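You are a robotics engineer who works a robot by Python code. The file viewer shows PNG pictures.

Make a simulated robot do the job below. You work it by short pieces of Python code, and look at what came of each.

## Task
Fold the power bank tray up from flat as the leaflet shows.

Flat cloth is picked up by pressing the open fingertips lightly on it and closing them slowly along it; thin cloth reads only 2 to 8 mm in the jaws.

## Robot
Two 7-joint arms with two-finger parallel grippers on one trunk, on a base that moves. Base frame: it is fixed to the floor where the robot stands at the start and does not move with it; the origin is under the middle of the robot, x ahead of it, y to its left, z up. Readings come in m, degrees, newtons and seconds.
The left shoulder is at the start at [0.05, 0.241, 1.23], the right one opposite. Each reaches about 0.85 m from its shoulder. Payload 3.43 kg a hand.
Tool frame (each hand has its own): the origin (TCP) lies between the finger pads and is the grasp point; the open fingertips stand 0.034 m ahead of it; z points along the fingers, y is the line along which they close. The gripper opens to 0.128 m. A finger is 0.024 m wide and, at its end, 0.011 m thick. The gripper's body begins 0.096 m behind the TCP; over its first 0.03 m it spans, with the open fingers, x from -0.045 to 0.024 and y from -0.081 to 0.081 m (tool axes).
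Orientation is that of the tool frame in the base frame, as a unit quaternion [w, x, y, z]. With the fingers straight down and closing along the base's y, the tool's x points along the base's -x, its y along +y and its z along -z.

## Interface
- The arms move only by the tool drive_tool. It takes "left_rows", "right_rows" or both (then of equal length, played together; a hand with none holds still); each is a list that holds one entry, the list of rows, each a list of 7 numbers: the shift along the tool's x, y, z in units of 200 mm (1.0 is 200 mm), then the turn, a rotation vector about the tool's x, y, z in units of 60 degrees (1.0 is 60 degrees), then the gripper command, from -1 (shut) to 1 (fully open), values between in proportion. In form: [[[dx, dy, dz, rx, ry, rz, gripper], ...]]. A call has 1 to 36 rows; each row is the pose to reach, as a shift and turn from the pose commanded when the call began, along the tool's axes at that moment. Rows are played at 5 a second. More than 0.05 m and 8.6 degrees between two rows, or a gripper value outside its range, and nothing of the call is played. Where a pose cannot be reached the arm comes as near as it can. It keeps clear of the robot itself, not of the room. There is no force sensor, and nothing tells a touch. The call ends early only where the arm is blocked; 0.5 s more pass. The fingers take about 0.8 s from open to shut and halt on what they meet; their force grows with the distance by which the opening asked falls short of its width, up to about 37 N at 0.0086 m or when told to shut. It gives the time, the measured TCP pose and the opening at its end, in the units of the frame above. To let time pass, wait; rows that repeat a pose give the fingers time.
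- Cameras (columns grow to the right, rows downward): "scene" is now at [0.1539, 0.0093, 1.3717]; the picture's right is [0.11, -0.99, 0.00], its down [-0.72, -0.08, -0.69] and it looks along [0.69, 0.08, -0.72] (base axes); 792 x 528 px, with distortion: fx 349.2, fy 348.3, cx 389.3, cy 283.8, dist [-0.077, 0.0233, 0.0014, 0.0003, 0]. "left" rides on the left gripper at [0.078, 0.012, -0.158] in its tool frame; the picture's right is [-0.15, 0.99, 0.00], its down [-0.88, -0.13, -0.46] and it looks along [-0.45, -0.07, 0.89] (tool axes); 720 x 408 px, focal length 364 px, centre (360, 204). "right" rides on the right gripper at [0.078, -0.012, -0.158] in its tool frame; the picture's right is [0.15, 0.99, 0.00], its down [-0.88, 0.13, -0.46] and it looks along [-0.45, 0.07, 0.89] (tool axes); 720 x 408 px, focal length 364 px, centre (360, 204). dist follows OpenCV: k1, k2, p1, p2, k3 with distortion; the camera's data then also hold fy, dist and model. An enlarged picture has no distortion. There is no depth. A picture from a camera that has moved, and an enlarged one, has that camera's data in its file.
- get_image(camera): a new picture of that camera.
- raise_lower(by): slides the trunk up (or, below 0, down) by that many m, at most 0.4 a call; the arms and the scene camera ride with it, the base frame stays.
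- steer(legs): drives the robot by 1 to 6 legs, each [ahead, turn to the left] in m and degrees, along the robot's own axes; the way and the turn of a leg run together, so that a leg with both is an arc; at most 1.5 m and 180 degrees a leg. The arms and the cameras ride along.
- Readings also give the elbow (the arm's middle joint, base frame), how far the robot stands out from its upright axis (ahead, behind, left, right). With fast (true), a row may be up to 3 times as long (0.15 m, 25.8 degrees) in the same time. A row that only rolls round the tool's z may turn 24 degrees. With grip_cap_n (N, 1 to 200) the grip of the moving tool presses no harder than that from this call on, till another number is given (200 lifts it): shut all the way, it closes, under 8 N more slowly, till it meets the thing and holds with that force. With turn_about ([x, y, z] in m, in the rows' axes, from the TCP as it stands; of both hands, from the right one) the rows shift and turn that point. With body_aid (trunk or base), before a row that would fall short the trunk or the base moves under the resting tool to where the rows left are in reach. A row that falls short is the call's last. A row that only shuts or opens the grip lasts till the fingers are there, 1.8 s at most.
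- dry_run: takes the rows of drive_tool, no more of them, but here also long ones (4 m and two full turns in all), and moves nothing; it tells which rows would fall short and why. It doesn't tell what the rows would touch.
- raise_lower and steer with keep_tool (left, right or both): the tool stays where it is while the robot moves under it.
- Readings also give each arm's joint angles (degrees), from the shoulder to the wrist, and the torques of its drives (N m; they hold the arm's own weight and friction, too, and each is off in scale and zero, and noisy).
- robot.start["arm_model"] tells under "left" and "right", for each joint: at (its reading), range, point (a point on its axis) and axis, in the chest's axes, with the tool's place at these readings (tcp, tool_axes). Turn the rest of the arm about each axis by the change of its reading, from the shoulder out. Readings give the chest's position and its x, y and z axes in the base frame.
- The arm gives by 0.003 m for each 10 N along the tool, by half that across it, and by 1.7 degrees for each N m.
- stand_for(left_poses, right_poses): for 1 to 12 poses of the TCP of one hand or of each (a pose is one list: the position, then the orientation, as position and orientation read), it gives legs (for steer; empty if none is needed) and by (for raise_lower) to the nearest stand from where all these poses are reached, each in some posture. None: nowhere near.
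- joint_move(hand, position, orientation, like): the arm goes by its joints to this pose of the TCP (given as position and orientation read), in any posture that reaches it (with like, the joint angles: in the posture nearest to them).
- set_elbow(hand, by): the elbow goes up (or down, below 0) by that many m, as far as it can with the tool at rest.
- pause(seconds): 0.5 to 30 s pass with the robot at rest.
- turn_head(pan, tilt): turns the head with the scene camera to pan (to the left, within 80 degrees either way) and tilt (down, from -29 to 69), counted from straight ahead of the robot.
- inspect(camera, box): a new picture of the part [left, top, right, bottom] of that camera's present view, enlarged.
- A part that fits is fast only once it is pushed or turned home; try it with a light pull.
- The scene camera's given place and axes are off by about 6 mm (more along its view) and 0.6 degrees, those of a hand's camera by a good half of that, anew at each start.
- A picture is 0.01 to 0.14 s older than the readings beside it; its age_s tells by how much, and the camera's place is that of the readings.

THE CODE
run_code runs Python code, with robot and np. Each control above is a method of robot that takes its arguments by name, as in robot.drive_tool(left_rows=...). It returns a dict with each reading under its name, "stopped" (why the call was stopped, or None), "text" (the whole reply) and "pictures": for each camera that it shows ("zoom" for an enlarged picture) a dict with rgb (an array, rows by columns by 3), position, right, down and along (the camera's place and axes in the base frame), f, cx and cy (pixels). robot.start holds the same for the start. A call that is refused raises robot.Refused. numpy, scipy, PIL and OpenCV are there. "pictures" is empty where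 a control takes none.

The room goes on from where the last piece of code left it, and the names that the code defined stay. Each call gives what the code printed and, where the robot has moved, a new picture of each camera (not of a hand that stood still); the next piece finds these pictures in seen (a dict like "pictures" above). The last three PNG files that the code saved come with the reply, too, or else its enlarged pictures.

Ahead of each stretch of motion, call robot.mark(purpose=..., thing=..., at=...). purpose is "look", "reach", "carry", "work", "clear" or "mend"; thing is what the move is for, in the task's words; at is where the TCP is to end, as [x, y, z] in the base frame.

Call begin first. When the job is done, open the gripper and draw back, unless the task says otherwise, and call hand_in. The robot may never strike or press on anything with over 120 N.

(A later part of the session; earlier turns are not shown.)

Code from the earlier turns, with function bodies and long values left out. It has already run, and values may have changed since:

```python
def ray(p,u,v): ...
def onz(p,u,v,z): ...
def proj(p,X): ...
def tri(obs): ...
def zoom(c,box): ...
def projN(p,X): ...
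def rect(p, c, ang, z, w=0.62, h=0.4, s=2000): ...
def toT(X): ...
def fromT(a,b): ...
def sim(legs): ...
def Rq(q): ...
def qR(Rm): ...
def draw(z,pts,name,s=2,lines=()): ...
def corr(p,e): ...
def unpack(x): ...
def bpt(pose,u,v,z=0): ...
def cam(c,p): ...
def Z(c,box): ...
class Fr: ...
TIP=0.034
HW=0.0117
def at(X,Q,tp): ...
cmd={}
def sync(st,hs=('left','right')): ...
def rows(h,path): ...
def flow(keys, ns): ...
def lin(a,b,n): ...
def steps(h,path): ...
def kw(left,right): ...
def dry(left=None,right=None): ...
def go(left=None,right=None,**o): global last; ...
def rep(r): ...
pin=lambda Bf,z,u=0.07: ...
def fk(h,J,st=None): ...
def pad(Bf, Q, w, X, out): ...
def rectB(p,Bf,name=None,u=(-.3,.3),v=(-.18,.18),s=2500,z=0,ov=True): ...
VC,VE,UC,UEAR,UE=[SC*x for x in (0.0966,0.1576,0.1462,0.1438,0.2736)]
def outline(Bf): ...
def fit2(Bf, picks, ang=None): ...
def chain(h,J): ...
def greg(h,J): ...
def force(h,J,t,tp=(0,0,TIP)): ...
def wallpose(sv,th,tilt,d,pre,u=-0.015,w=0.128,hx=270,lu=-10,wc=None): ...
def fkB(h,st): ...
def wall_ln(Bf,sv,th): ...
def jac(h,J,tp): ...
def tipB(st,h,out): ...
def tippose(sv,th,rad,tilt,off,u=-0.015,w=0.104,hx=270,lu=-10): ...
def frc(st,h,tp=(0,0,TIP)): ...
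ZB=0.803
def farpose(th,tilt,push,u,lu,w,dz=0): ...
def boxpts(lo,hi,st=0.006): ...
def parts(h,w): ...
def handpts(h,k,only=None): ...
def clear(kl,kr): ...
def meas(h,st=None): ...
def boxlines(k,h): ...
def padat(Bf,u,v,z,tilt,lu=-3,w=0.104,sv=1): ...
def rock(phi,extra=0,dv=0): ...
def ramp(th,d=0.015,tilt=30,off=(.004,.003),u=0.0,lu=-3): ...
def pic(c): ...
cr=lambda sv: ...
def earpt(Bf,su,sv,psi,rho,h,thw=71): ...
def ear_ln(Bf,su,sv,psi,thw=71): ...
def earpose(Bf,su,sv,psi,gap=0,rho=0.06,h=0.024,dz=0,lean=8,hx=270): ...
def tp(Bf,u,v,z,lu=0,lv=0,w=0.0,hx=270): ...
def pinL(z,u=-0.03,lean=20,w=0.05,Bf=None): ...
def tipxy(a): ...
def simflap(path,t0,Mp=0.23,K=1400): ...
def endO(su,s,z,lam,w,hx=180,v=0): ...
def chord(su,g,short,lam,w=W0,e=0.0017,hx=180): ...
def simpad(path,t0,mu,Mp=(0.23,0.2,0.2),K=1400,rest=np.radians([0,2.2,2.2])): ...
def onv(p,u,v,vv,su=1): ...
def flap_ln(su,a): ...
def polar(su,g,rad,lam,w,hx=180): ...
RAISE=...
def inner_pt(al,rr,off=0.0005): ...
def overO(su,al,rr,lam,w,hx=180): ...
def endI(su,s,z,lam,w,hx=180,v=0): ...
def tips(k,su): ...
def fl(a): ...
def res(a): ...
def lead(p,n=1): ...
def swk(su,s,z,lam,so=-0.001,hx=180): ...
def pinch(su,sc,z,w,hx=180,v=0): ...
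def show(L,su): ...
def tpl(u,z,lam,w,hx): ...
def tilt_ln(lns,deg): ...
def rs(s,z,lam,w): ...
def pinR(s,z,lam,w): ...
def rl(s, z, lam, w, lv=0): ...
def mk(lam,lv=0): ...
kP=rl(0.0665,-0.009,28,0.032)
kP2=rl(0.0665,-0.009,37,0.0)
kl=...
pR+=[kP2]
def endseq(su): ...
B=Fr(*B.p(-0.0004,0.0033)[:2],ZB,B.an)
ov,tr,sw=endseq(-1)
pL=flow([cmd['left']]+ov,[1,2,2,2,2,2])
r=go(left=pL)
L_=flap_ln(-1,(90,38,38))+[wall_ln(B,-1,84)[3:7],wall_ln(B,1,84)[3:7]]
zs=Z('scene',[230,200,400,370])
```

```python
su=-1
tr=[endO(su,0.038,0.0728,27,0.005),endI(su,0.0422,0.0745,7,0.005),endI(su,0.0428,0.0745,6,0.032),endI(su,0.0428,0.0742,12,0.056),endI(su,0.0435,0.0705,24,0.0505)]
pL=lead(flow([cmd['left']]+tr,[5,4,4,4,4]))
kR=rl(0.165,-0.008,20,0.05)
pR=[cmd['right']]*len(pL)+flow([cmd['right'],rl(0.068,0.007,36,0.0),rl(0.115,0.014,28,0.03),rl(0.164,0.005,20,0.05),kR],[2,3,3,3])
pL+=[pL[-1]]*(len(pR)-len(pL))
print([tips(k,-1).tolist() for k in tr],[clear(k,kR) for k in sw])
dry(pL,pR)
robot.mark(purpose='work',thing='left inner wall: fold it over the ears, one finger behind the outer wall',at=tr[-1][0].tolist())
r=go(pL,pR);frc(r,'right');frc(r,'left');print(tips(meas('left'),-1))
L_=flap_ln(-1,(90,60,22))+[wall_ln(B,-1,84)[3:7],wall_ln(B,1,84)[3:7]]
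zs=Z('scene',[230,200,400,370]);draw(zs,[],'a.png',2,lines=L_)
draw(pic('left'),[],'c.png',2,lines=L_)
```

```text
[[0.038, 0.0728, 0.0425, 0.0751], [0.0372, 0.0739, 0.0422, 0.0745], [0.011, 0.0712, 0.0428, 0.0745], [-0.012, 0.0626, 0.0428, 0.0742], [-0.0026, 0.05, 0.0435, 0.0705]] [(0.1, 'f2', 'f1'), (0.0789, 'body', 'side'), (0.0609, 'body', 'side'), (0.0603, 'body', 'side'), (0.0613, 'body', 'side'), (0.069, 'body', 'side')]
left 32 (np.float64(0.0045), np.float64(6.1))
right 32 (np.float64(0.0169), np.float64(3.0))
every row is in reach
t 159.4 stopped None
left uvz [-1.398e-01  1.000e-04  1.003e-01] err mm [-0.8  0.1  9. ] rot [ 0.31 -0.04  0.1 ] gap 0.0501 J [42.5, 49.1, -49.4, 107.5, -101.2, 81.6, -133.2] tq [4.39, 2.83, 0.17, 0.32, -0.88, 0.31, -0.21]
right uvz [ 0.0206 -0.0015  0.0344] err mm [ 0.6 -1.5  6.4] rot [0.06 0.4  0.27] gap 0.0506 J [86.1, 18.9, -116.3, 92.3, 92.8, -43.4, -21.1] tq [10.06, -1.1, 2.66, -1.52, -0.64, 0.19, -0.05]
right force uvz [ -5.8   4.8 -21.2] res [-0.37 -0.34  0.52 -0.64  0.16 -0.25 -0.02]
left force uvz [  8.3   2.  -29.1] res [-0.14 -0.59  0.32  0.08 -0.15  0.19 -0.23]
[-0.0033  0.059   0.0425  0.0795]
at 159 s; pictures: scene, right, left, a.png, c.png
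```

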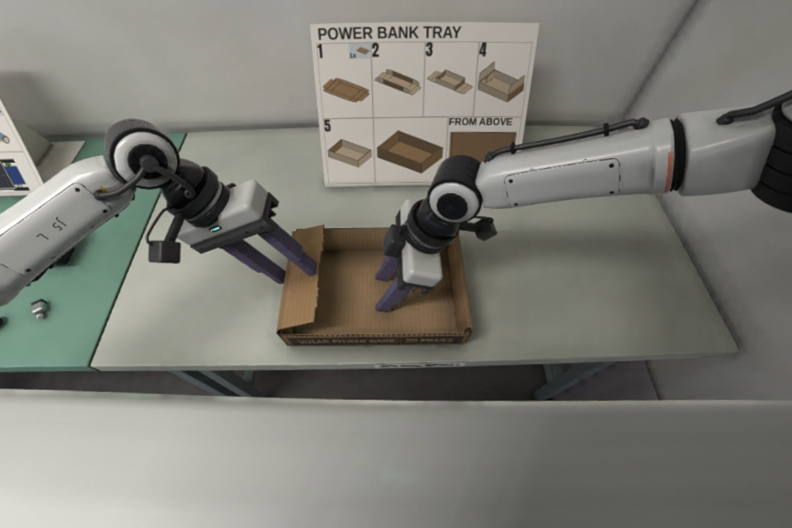

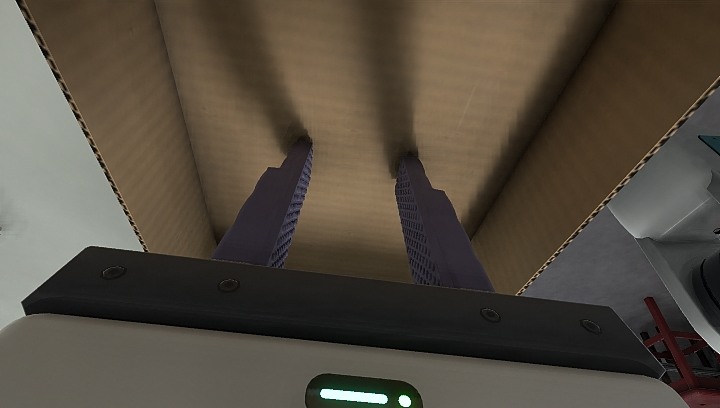

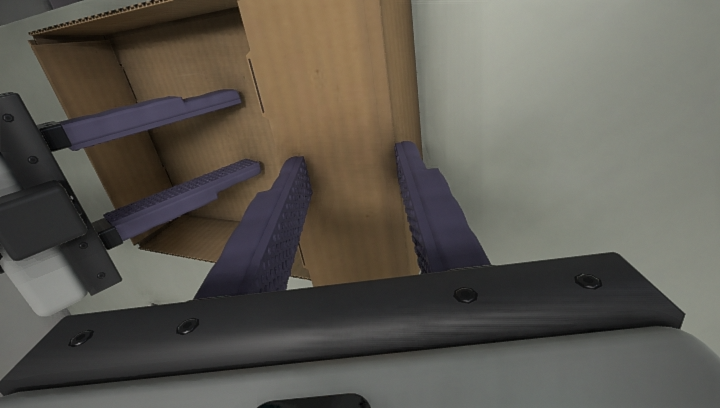

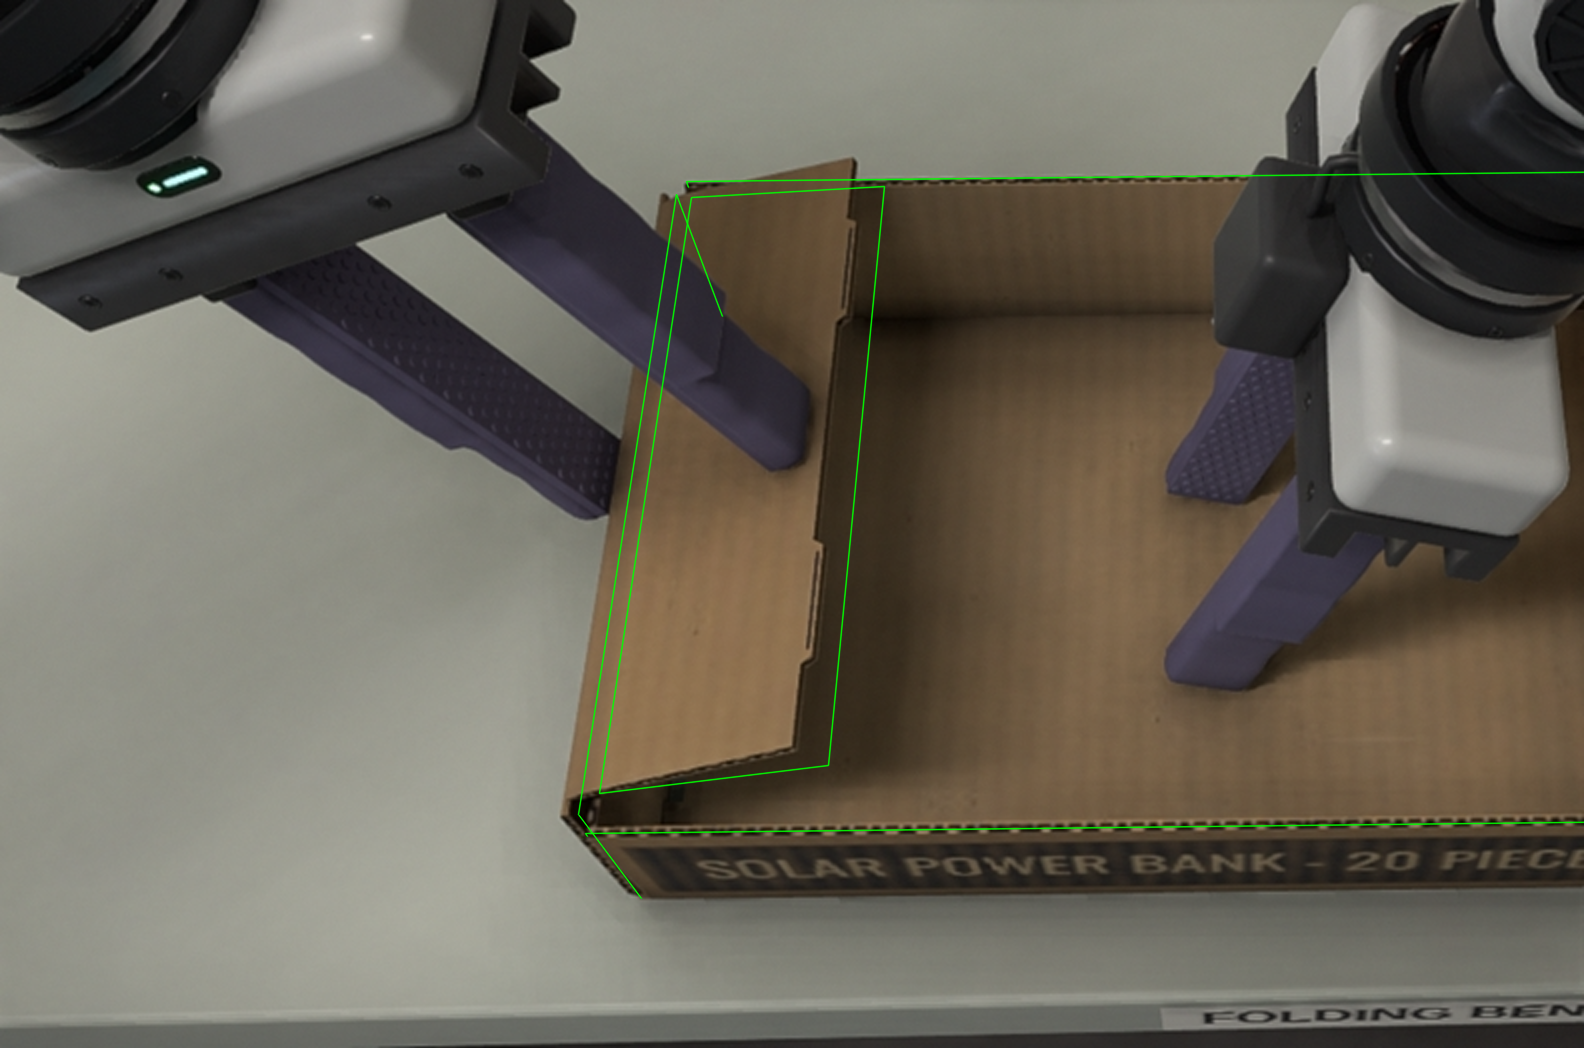

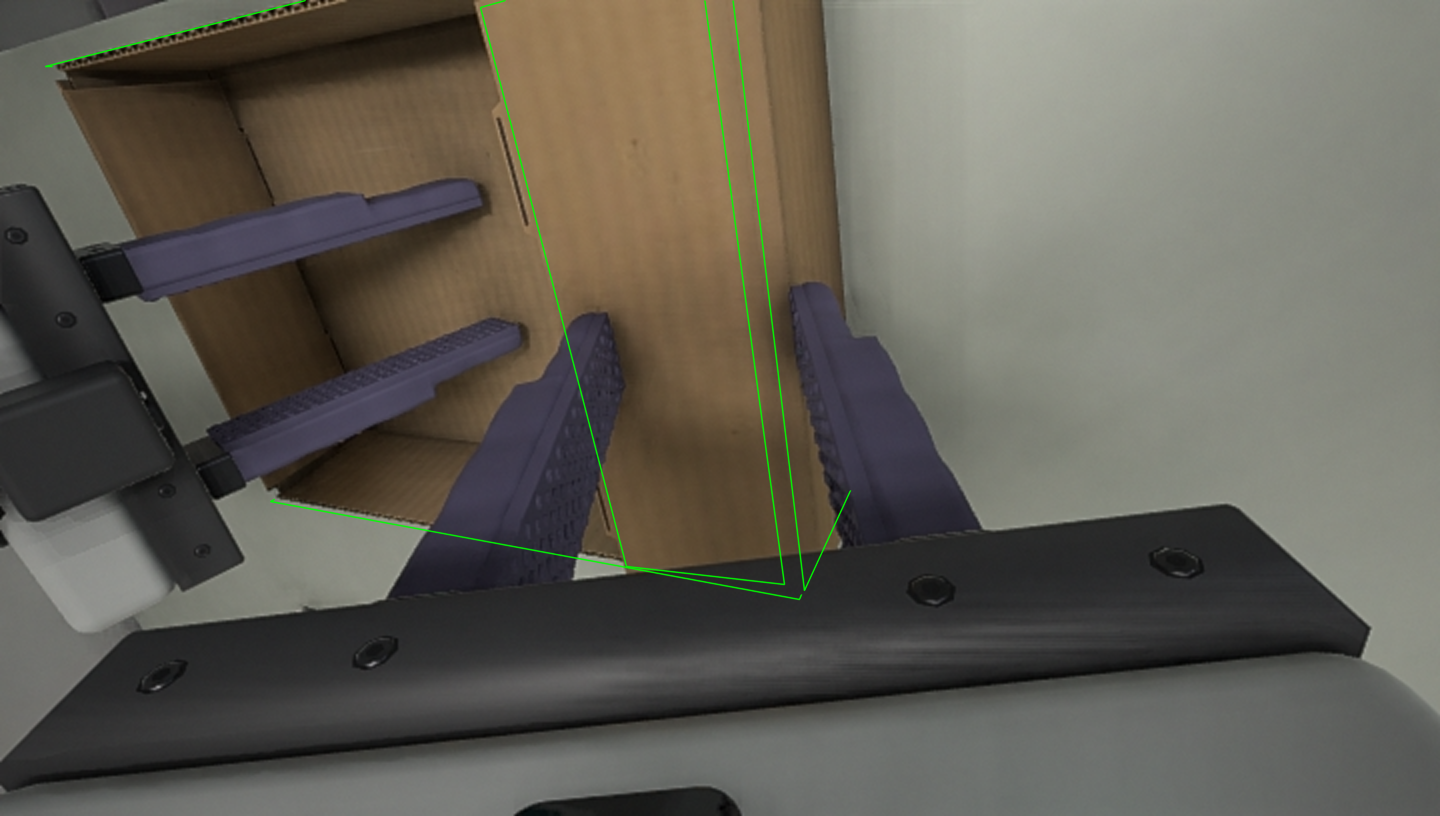

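```python
k1=endI(su,0.0438,0.0785,24,0.0505);k2=endI(su,0.0442,0.0785,24,0.060);k3=endI(su,0.0448,0.0690,24,0.0565)
pL=[k1,(k1[0],k1[1],0.060),k2]+flow([k2,k3],[4])
pL=[(k[0],k[1],k[2]) for k in pL]
print([tips(k,-1).tolist() for k in pL])
dry(left=pL)
robot.mark(purpose='mend',thing='left end wall: outer finger off its top corner and behind it',at=k3[0].tolist())
r=go(left=pL);frc(r,'right');frc(r,'left');print(tips(meas('left'),-1))
L_=flap_ln(-1,(90,60,22))+[wall_ln(B,-1,84)[3:7],wall_ln(B,1,84)[3:7]]
zs=Z('scene',[230,200,400,370]);draw(zs,[],'a.png',2,lines=L_)
draw(pic('left'),[],'c.png',2,lines=L_)
```

```text
[[-0.0023, 0.058, 0.0438, 0.0785], [-0.0067, 0.056, 0.0481, 0.0804], [-0.0106, 0.0541, 0.0442, 0.0785], [-0.0099, 0.0525, 0.0443, 0.0767], [-0.0087, 0.0501, 0.0445, 0.0738], [-0.0076, 0.0476, 0.0447, 0.0708], [-0.0068, 0.046, 0.0448, 0.069]]
left 7 (np.float64(0.008), np.float64(0.0))
every row is in reach
t 161.7 stopped None
left uvz [-0.1407  0.0012  0.0893] err mm [-0.3  1.2  0.7] rot [ 0.03 -0.36  0.06] gap 0.0571 J [41.4, 49.0, -49.8, 106.7, -101.7, 80.1, -134.2] tq [13.07, 3.16, 7.12, 2.59, -0.01, -0.07, -0.04]
right uvz [ 0.0206 -0.0014  0.0344] err mm [ 0.5 -1.4  6.4] rot [-0.03  0.34  0.29] gap 0.0506 J [86.2, 18.9, -116.3, 92.4, 92.8, -43.5, -20.9] tq [10.97, -0.51, 2.74, -2.37, -0.88, 0.38, -0.09]
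right force uvz [ -5.6   6.5 -21. ] res [-0.25 -0.29  0.35 -0.65  0.24 -0.18 -0.06]
left force uvz [ 3.2  1.1 -6.9] res [ 0.52 -1.58  0.25 -0.37 -0.23  0.51 -0.06]
[-0.0071  0.0466  0.0449  0.0701]
at 162 s; pictures: scene, left, a.png, c.png
```

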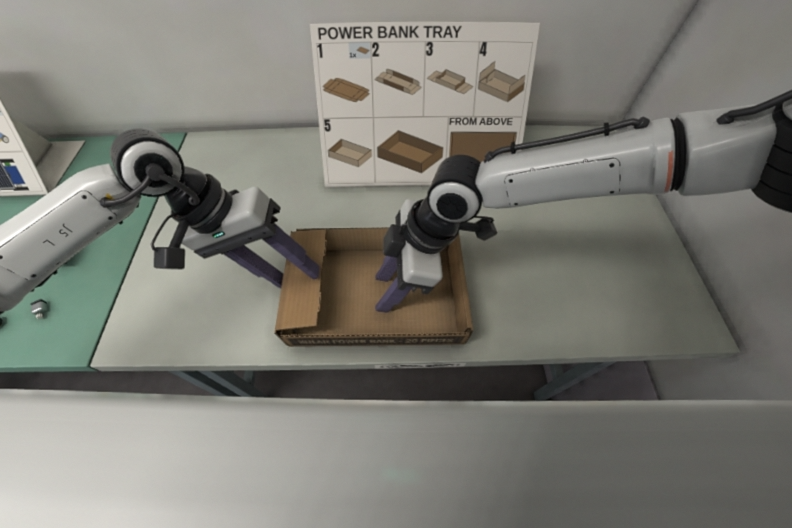

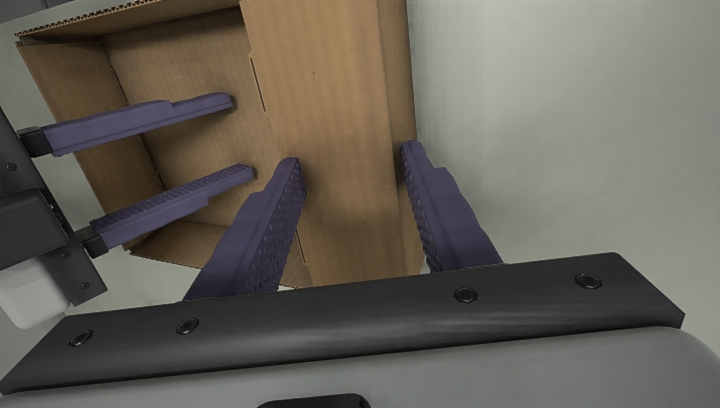

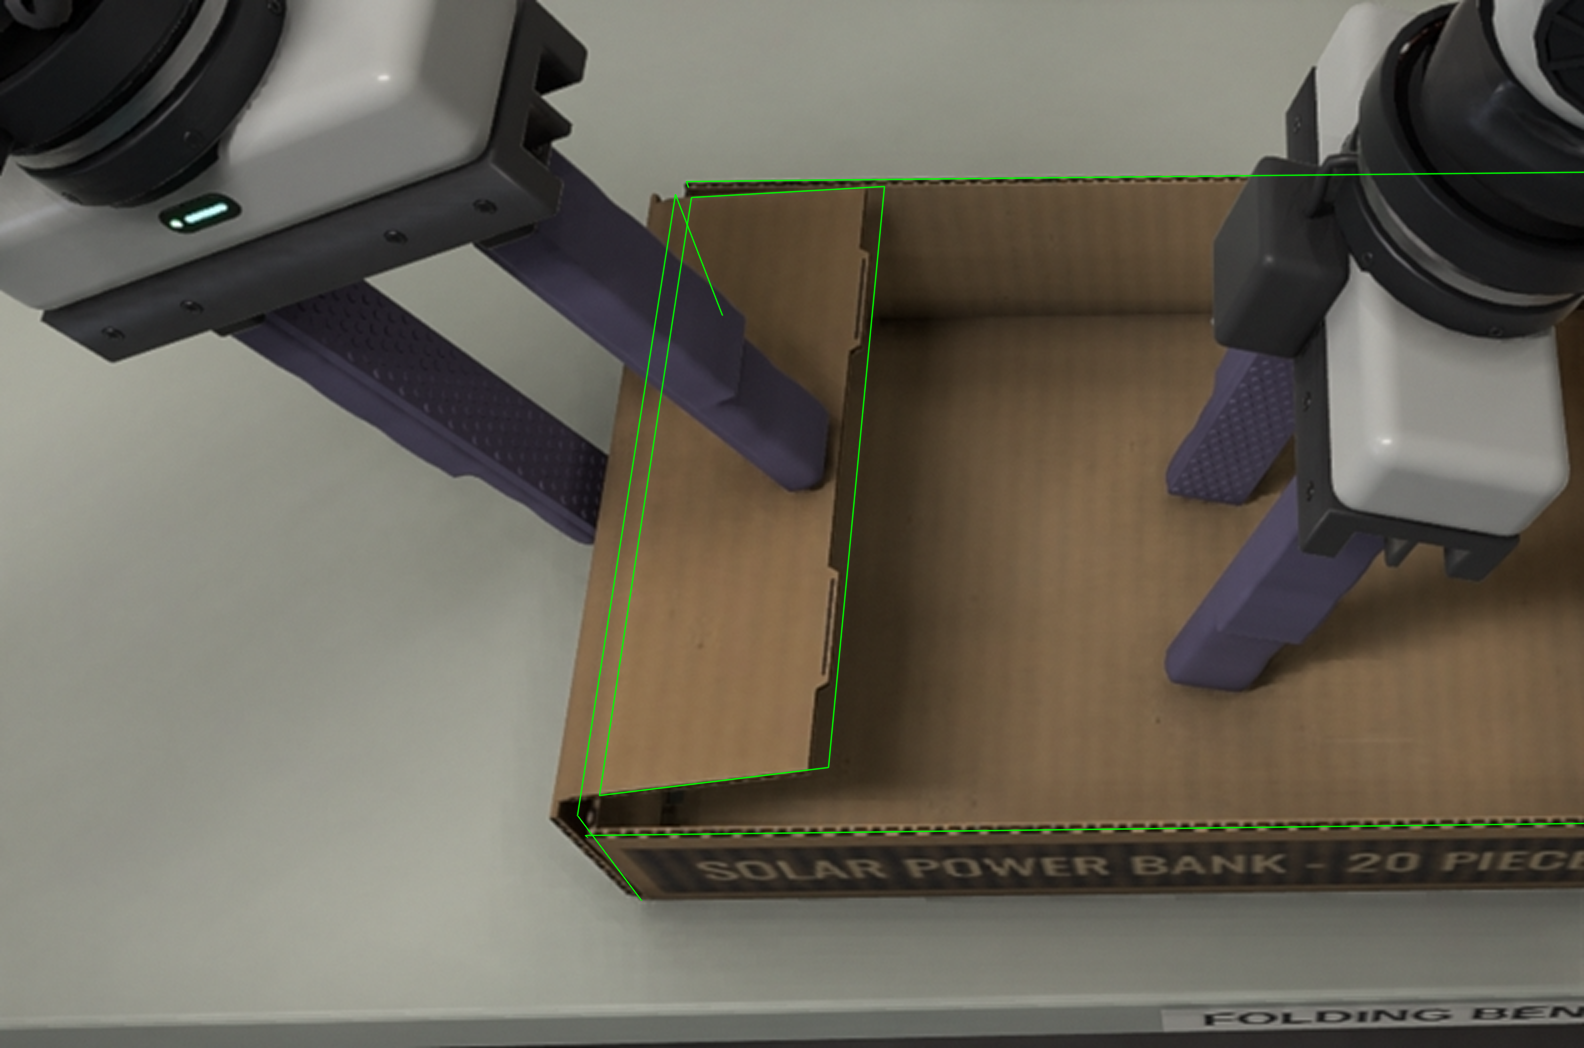

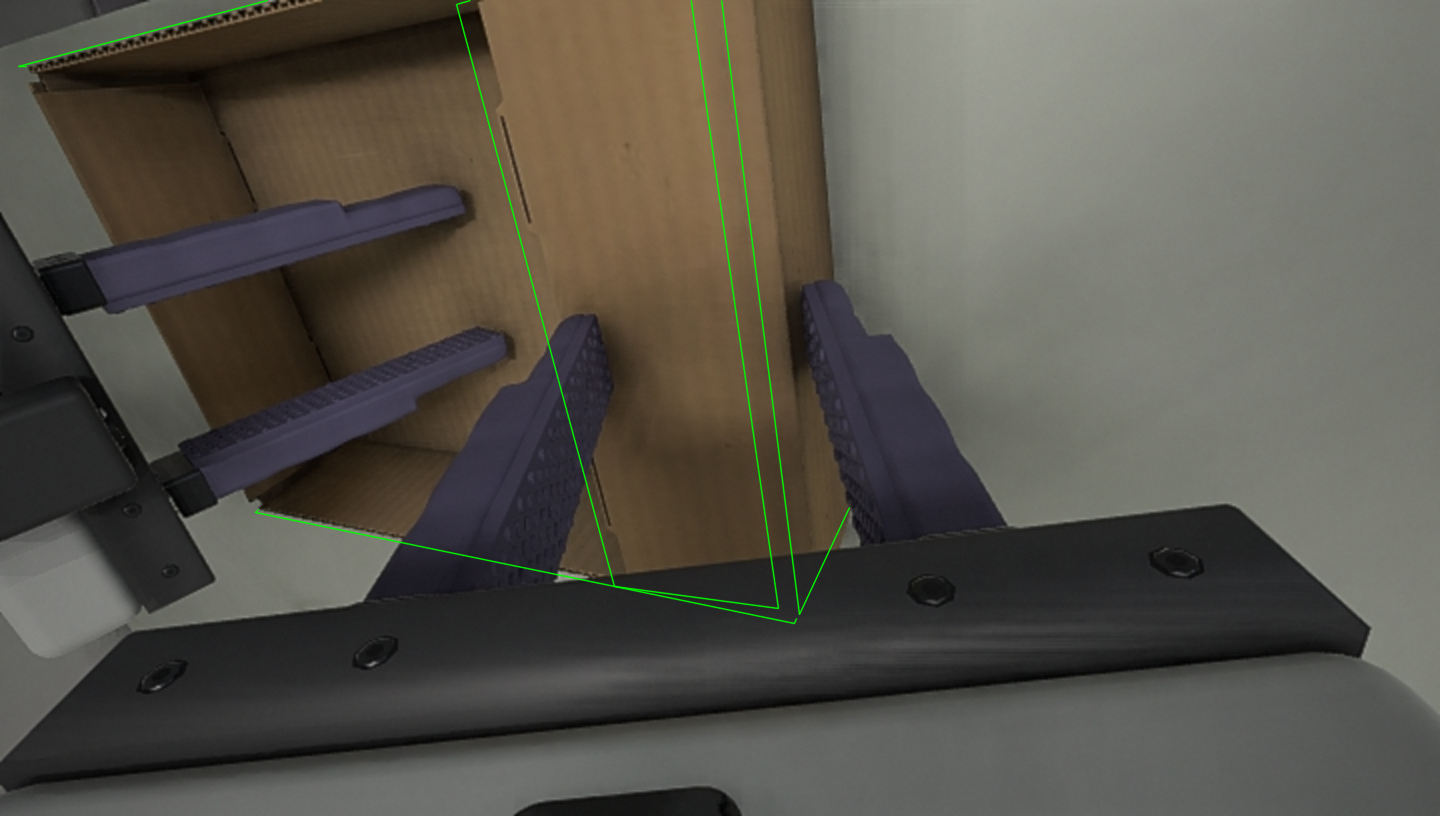

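```python
def pinchl(su,sc,z,w,lam=0): 
    Q=B.q(180,lu=su*lam);return (at(B.p(su*(UC-sc),0,z),Q,[0,0,TIP]),Q,w)
ks=[cmd['left'],swk(su,0.0500,0.057,17,so=-0.0015),swk(su,0.045,0.039,8),swk(su,0.036,0.0255,1),swk(su,0.0285,0.016,0),swk(su,0.0235,0.0125,0),swk(su,0.015,0.0125,1),pinchl(su,0.0040,0.013,0.008,1)]
pL=lead(flow(ks,[4,4,4,3,2,3,3]));ke=pinchl(su,0.0040,0.013,0.0,1);pL+=[ke]*2
dry(left=pL)
robot.mark(purpose='work',thing='left inner wall: down over the ears and out against them',at=ke[0].tolist())
r=go(left=pL);frc(r,'right');frc(r,'left');print(tips(meas('left'),-1))
draw(Z('scene',[250,215,370,365]),[],'a.png',1.5)
draw(Z('scene',[270,300,320,350]),[],'b.png',1.5)
```

```text
left 25 (np.float64(0.0034), np.float64(2.3))
every row is in reach
t 166.9 stopped None
left uvz [-0.1391  0.0015  0.0524] err mm [3.  1.5 5.4] rot [ 0.25 -1.02 -0.02] gap 0.0183 J [49.5, 38.3, -63.5, 103.9, -119.2, 94.0, -121.8] tq [9.15, 3.85, 3.1, -0.02, -0.84, 0.88, -0.03]
right uvz [ 0.0204 -0.0013  0.0344] err mm [ 0.3 -1.3  6.4] rot [0.02 0.07 0.35] gap 0.0505 J [86.2, 18.6, -116.3, 92.2, 92.8, -43.8, -20.8] tq [11.57, -0.48, 2.86, -0.95, -0.55, 0.2, 0.08]
right force uvz [ -4.    4.  -17.2] res [-0.02 -0.2   0.07 -0.32  0.13 -0.07  0.11]
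left force uvz [ -2.1   0.6 -19.7] res [-0.02 -1.36 -0.11  0.06 -0.36  0.38 -0.03]
[-0.0015  0.0181  0.0168  0.0187]
at 167 s; pictures: scene, left, a.png, b.png
```

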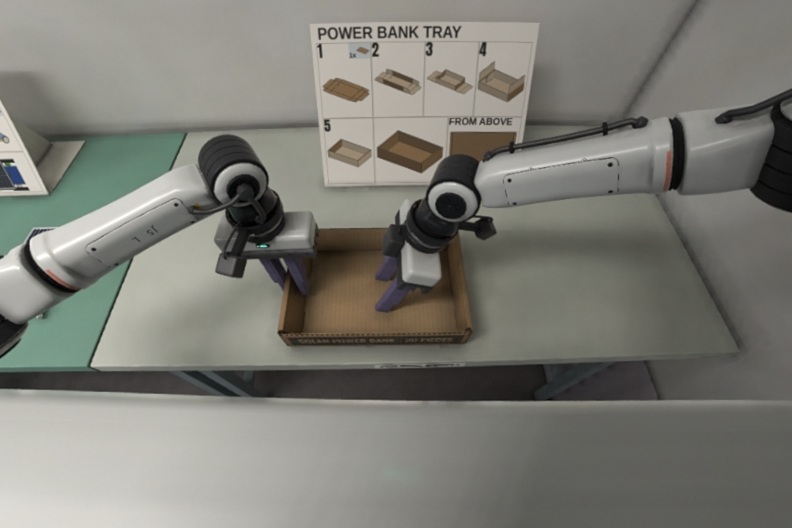

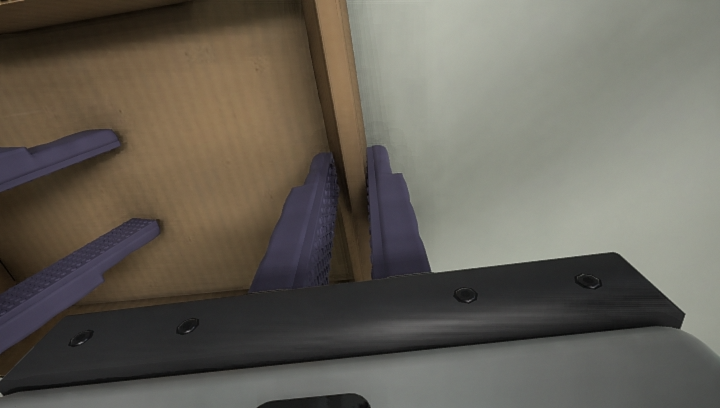

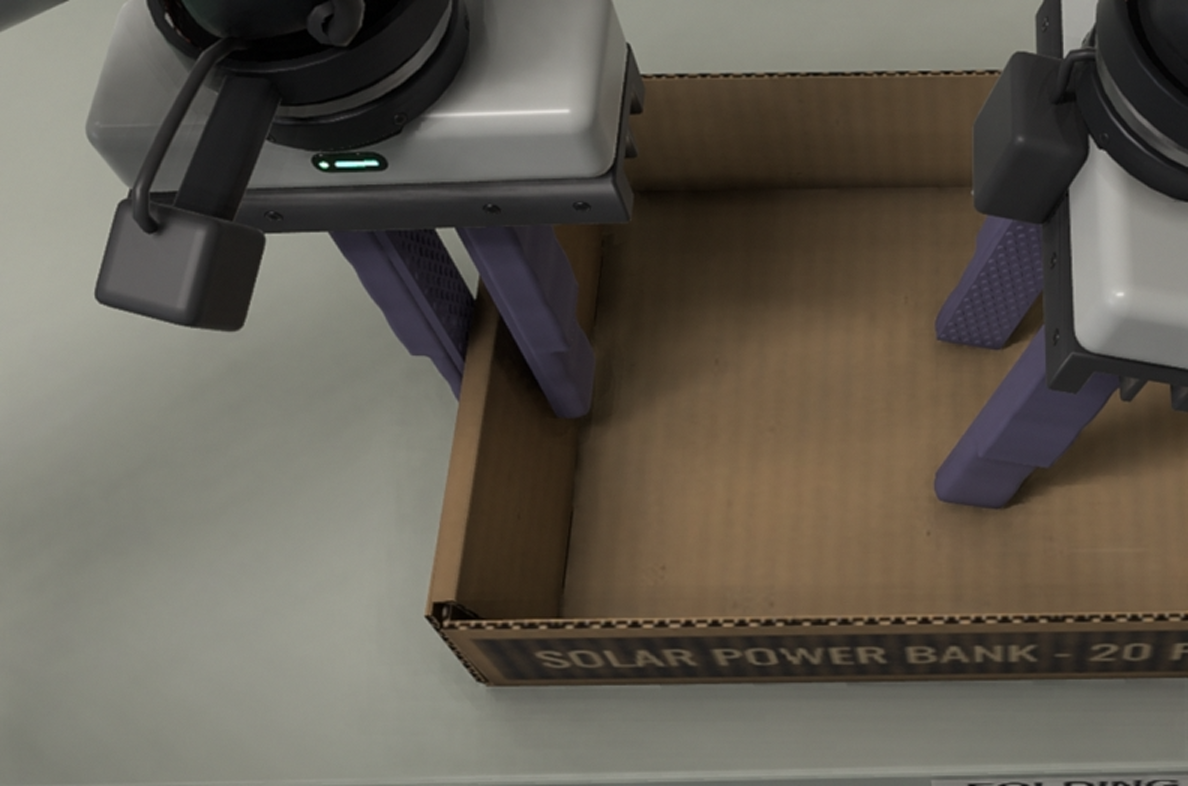

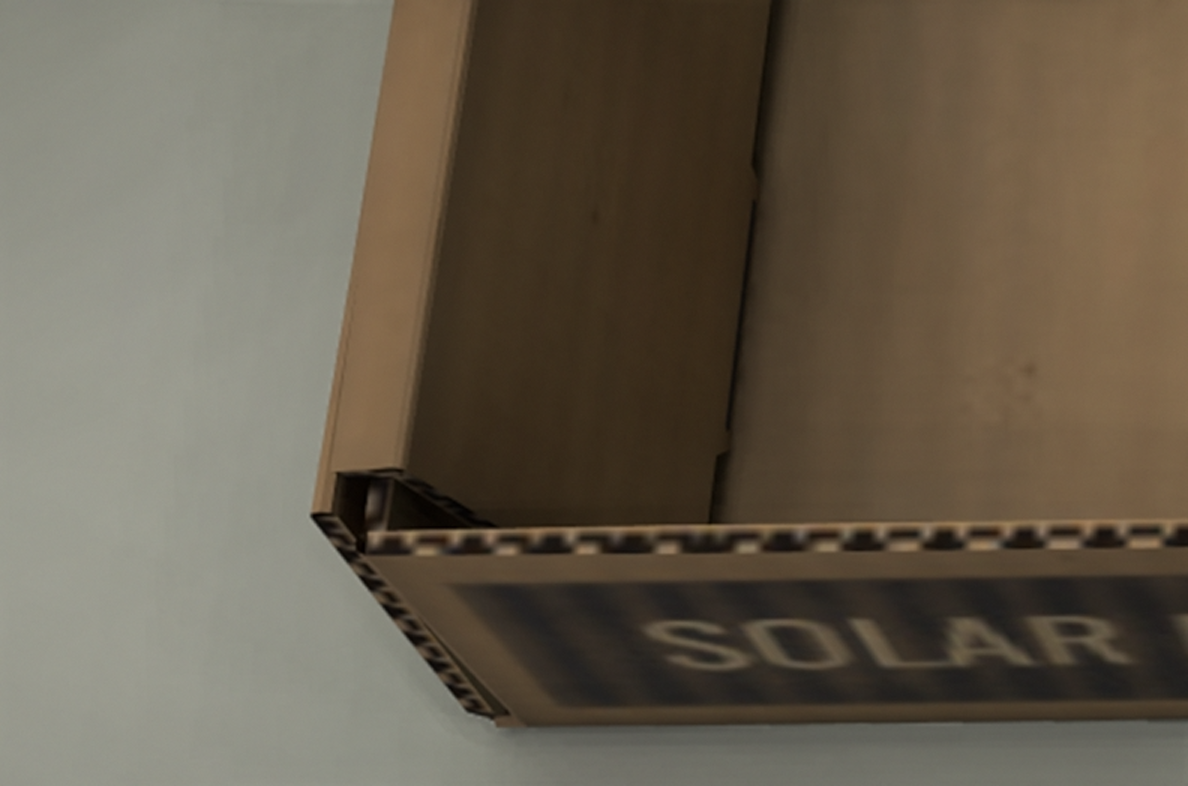

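```python
kj=pinchl(su,0.0040,0.0208,0.0,2.5)
pL=flow([cmd['left'],kj],[4])+[kj]*2
dry(left=pL)
robot.mark(purpose='work',thing='left inner wall: press its foot out against the ears, tabs to the slots',at=kj[0].tolist())
r=go(left=pL);frc(r,'right');frc(r,'left');print(tips(meas('left'),-1))
draw(Z('scene',[250,215,370,365]),[],'a.png',1.5)
draw(Z('scene',[270,300,320,350]),[],'b.png',1.5)
```

```text
left 6 (np.float64(0.0024), np.float64(0.5))
every row is in reach
t 168.4 stopped None
left uvz [-0.1436  0.0013  0.0519] err mm [-0.6  1.3 -2.9] rot [0.13 1.2  0.32] gap 0.0092 J [48.5, 38.3, -62.3, 103.8, -120.1, 95.0, -122.4] tq [17.85, -0.28, 9.61, 3.98, 0.25, -1.1, 0.0]
right uvz [ 0.0206 -0.0006  0.0353] err mm [ 0.5 -0.6  7.3] rot [-0.1   0.01  0.21] gap 0.0505 J [86.0, 18.4, -116.4, 91.8, 92.6, -43.6, -20.9] tq [9.78, 0.03, 2.55, -0.89, -0.45, 0.01, -0.05]
right force uvz [ -4.2   3.6 -19.6] res [-0.72  0.48  0.63 -0.41  0.19 -0.07 -0.02]
left force uvz [4.5 2.1 1. ] res [ 0.31 -1.05 -0.01 -0.7  -0.03  0.26 -0.  ]
[-0.0019  0.0178  0.0073  0.018 ]
at 168 s; pictures: scene, left, a.png, b.png
```

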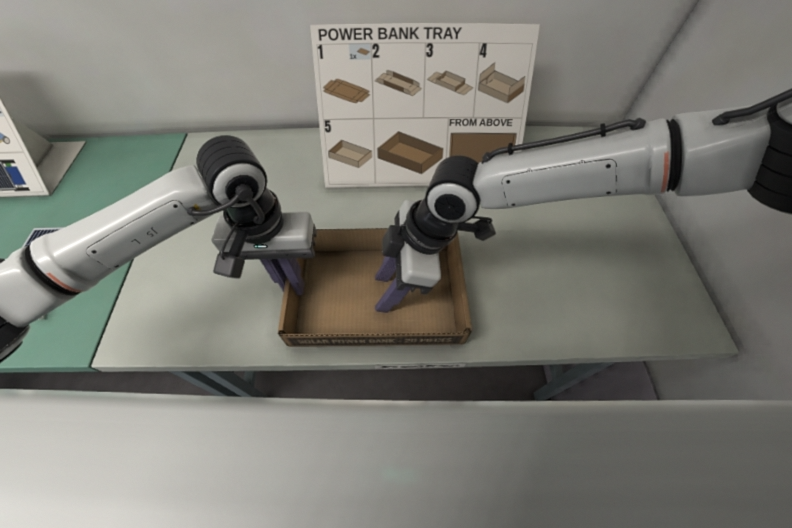

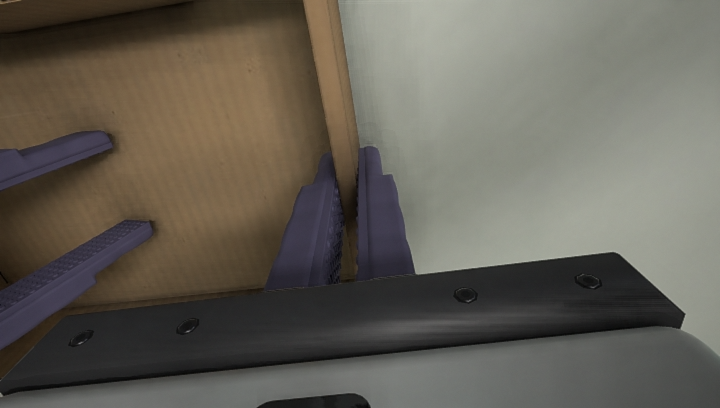

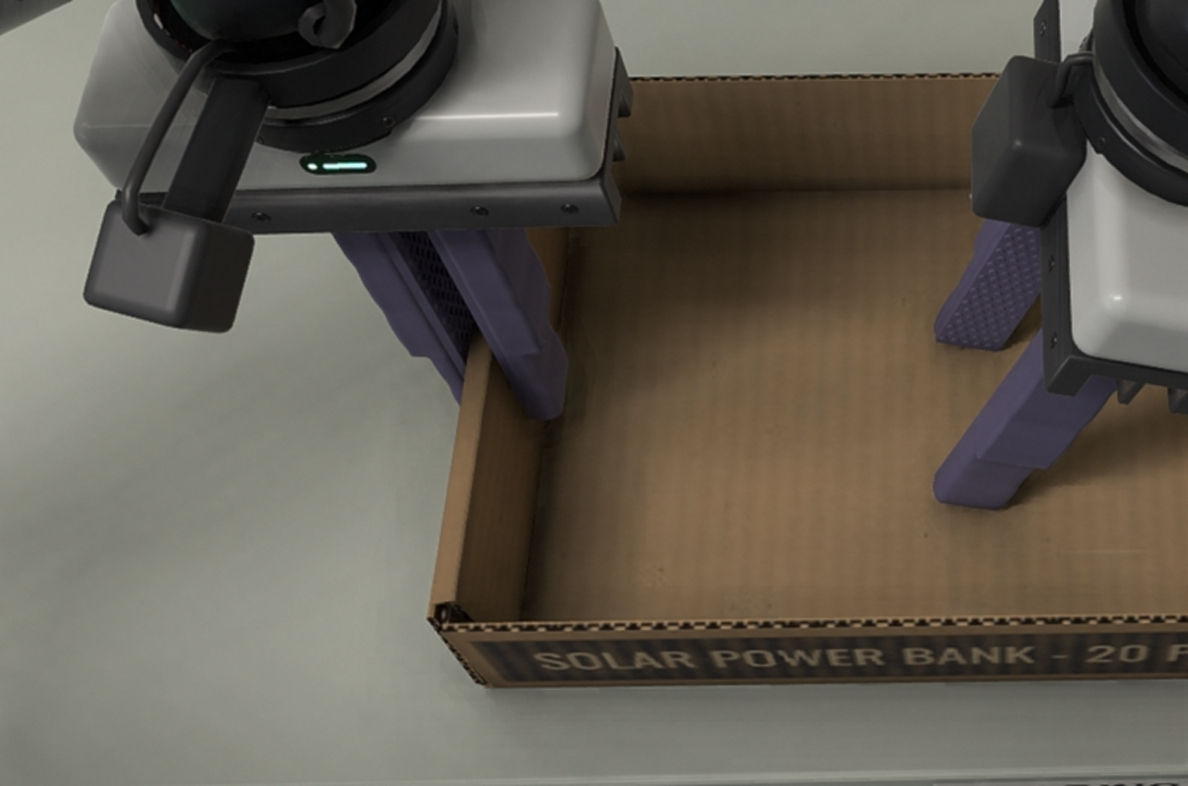

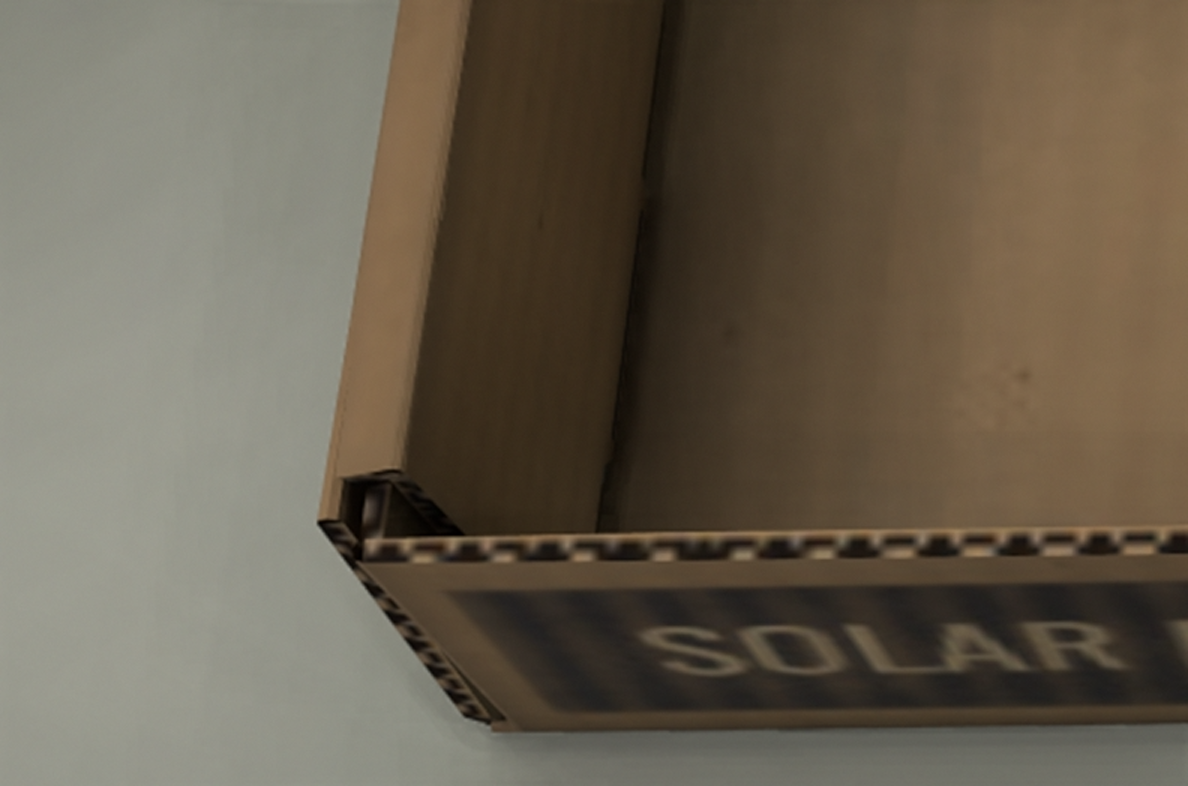

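```python
kd=pinchl(su,0.0032,0.0100,0.0,-2.0)
ko=pinchl(su,0.0035,0.0165,0.024,0)
pL=flow([cmd['left'],kd],[5])+[kd,(kd[0]*0.8+ko[0]*0.2,kd[1],0.012),(kd[0]*0.3+ko[0]*0.7,ko[1],0.024),ko]
kup=pinchl(su,0.0035,0.035,0.024);pL+=flow([ko,kup],[2])
dry(left=pL)
robot.mark(purpose='work',thing='left inner wall: press it down so the tabs drop into the slots',at=kd[0].tolist())
r=go(left=pL);frc(r,'right');frc(r,'left');print(tips(meas('left'),-1))
draw(Z('scene',[250,215,370,365]),[],'a.png',1.5)
draw(Z('scene',[270,300,320,350]),[],'b.png',1.5)
```

```text
left 11 (np.float64(0.0093), np.float64(2.0))
every row is in reach
t 171.0 stopped None
left uvz [-0.1415  0.001   0.0699] err mm [0.6 1.  0.9] rot [ 0.32 -0.17  0.09] gap 0.025 J [50.6, 37.7, -62.5, 105.1, -119.2, 97.9, -120.7] tq [16.79, 1.97, 8.43, 2.21, -0.35, 0.72, 0.02]
right uvz [ 0.0206 -0.0002  0.0353] err mm [ 0.5 -0.2  7.3] rot [0.08 0.14 0.18] gap 0.0505 J [85.9, 18.4, -116.3, 91.8, 92.6, -43.6, -20.9] tq [9.94, -0.52, 1.98, -0.82, -0.42, -0.24, -0.1]
right force uvz [ -3.7   3.1 -19.8] res [-0.3  -0.15  0.37 -0.5   0.16 -0.15 -0.07]
left force uvz [-1.4  0.2 -0.3] res [ 0.33 -1.74 -0.06 -0.86 -0.15  0.44  0.02]
[-0.0083  0.0359  0.0167  0.0359]
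at 171 s; pictures: scene, left, a.png, b.png
```

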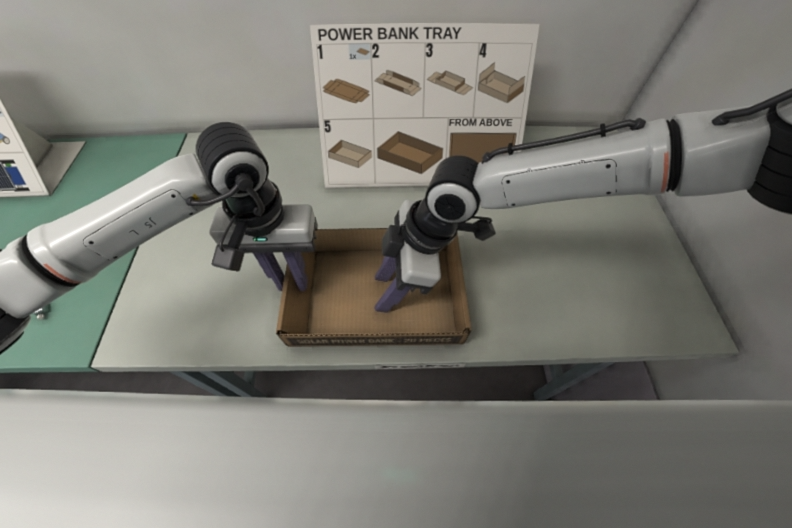

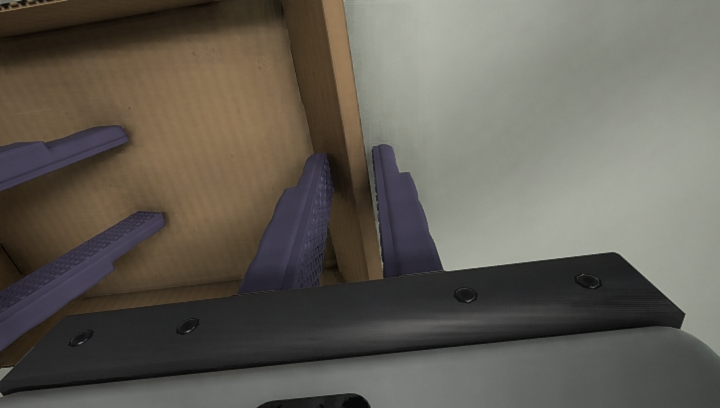

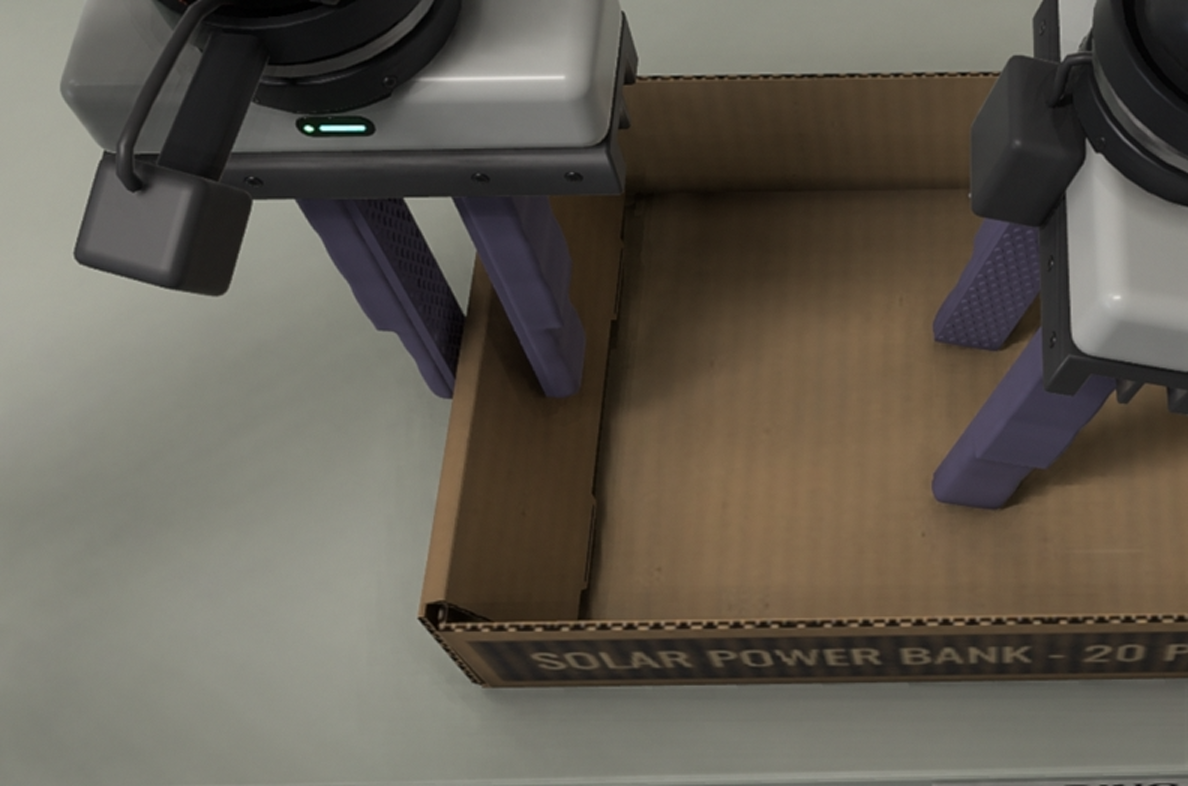

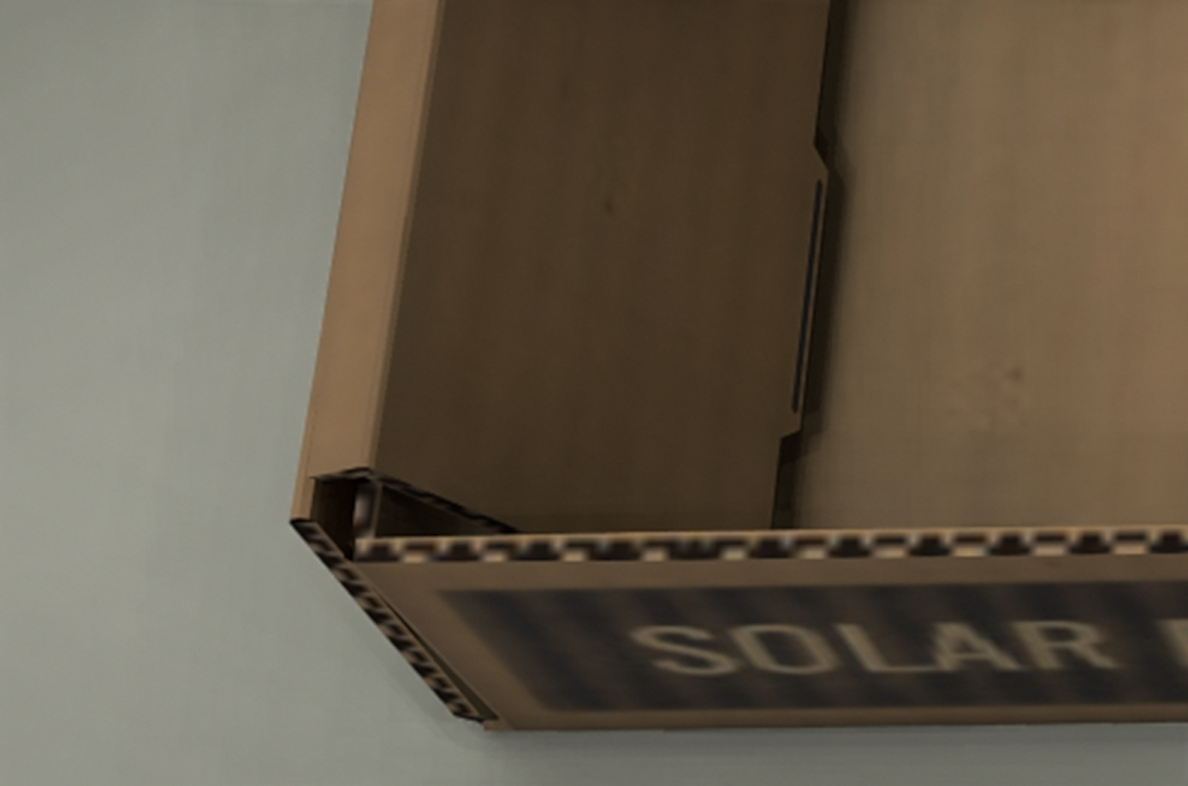

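```python
def pv(sc,v,z,w,lv,lam=0):
    Q=B.q(180,lu=-lam,lv=lv);return (at(B.p(-UC+sc,v,z),Q,[0,0,TIP]),Q,w)
V0=-0.035
k1=pv(0.0085,-0.018,0.026,0.029,-14);k2=pv(0.0135,V0,0.0108,0.035,-28)
k3=pv(0.009,V0,0.0112,0.021,-28);k4=pv(0.0035,V0,0.0125,0.008,-28);k5=pv(0.0035,V0,0.0128,0.0,-28)
pL=lead(flow([cmd['left'],k1,k2,k3,k4],[4,4,3,3]))+[k5]*2
print(np.round(k2[1].apply([0,0,1])@np.c_[B.eu,B.ev,[0,0,1]],2))
def topR(z,v=0.047,lam=15,s=0.0055,w=0.0):
    Q=B.q(270,lu=lam);return (at(B.p(-UC+s,v,z),Q,[HW,0,TIP]),Q,w)
for lam in (0,10,20): print(lam,clear(k5,topR(0.062,lam=lam,s=0.016 if lam==0 else 0.006)))
dry(left=pL)
pRt=flow([cmd['right'],rl(0.16,0.02,20,0.04),topR(0.08,0.03,20,0.06,0.01),topR(0.07,0.047,20),topR(0.053,0.047,20)],[2,5,4,4])
dry(pL+[k5]*len(pRt),[cmd['right']]*len(pL)+pRt)
```

```text
[-0.    0.47 -0.88]
0 (0.0333, 'side', 'body')
10 (0.0323, 'side', 'body')
20 (0.0329, 'side', 'body')
left 16 (np.float64(0.0091), np.float64(4.2))
every row is in reach
left 31 (np.float64(0.0091), np.float64(4.2))
right 31 (np.float64(0.0275), np.float64(0.0))
every row is in reach
at 171 s; pictures: scene
```

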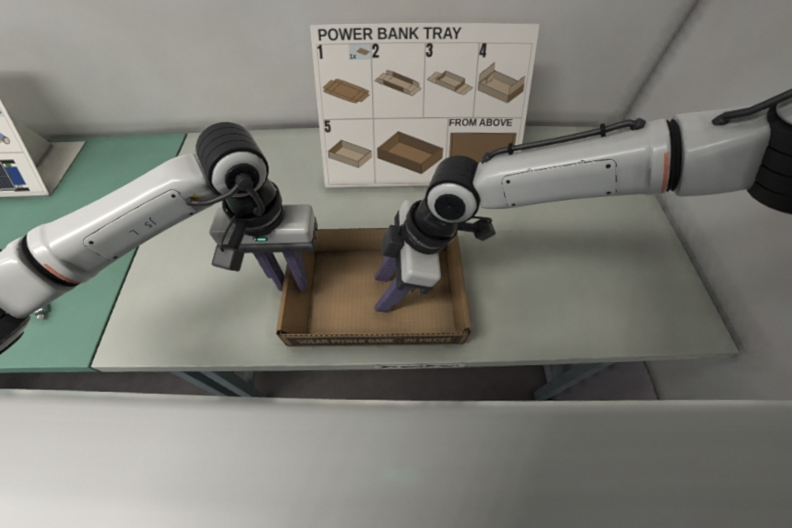

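```python
k2=pv(0.0125,V0,0.0108,0.033,-28)
pL=lead(flow([cmd['left'],k1,k2,k3,k4],[4,4,3,3]))+[k5]*2
robot.mark(purpose='work',thing='left inner wall: press its foot out against the ears',at=k5[0].tolist())
r=go(left=pL);frc(r,'right');frc(r,'left');print(tips(meas('left'),-1))
draw(Z('scene',[250,215,370,365]),[],'a.png',1.5)
draw(Z('scene',[280,225,330,290]),[],'b.png',1.5)
```

```text
t 179.9 stopped None
left uvz [-0.144  -0.0502  0.0388] err mm [-2.   0.8 -4. ] rot [-0.04  0.19 -0.11] gap 0.0088 J [36.2, 48.1, -74.7, 130.9, -160.7, 86.4, -101.1] tq [13.02, 1.56, 8.65, 6.08, -0.76, -0.82, 0.0]
right uvz [ 0.0196 -0.0001  0.0362] err mm [-0.4 -0.1  8.2] rot [ 0.13 -0.13  0.23] gap 0.0505 J [86.0, 18.4, -116.4, 91.8, 92.6, -43.7, -20.9] tq [9.72, -0.95, 2.56, -0.25, -0.39, 0.09, -0.06]
right force uvz [ -5.    2.7 -19.7] res [-0.42  0.06  0.46 -0.29  0.05 -0.13 -0.03]
left force uvz [3.4 1.2 3.2] res [ 0.42 -1.21  0.41 -0.48  0.26  0.36 -0.  ]
[-0.0029  0.0088  0.0059  0.0088]
at 180 s; pictures: scene, left, a.png, b.png
```

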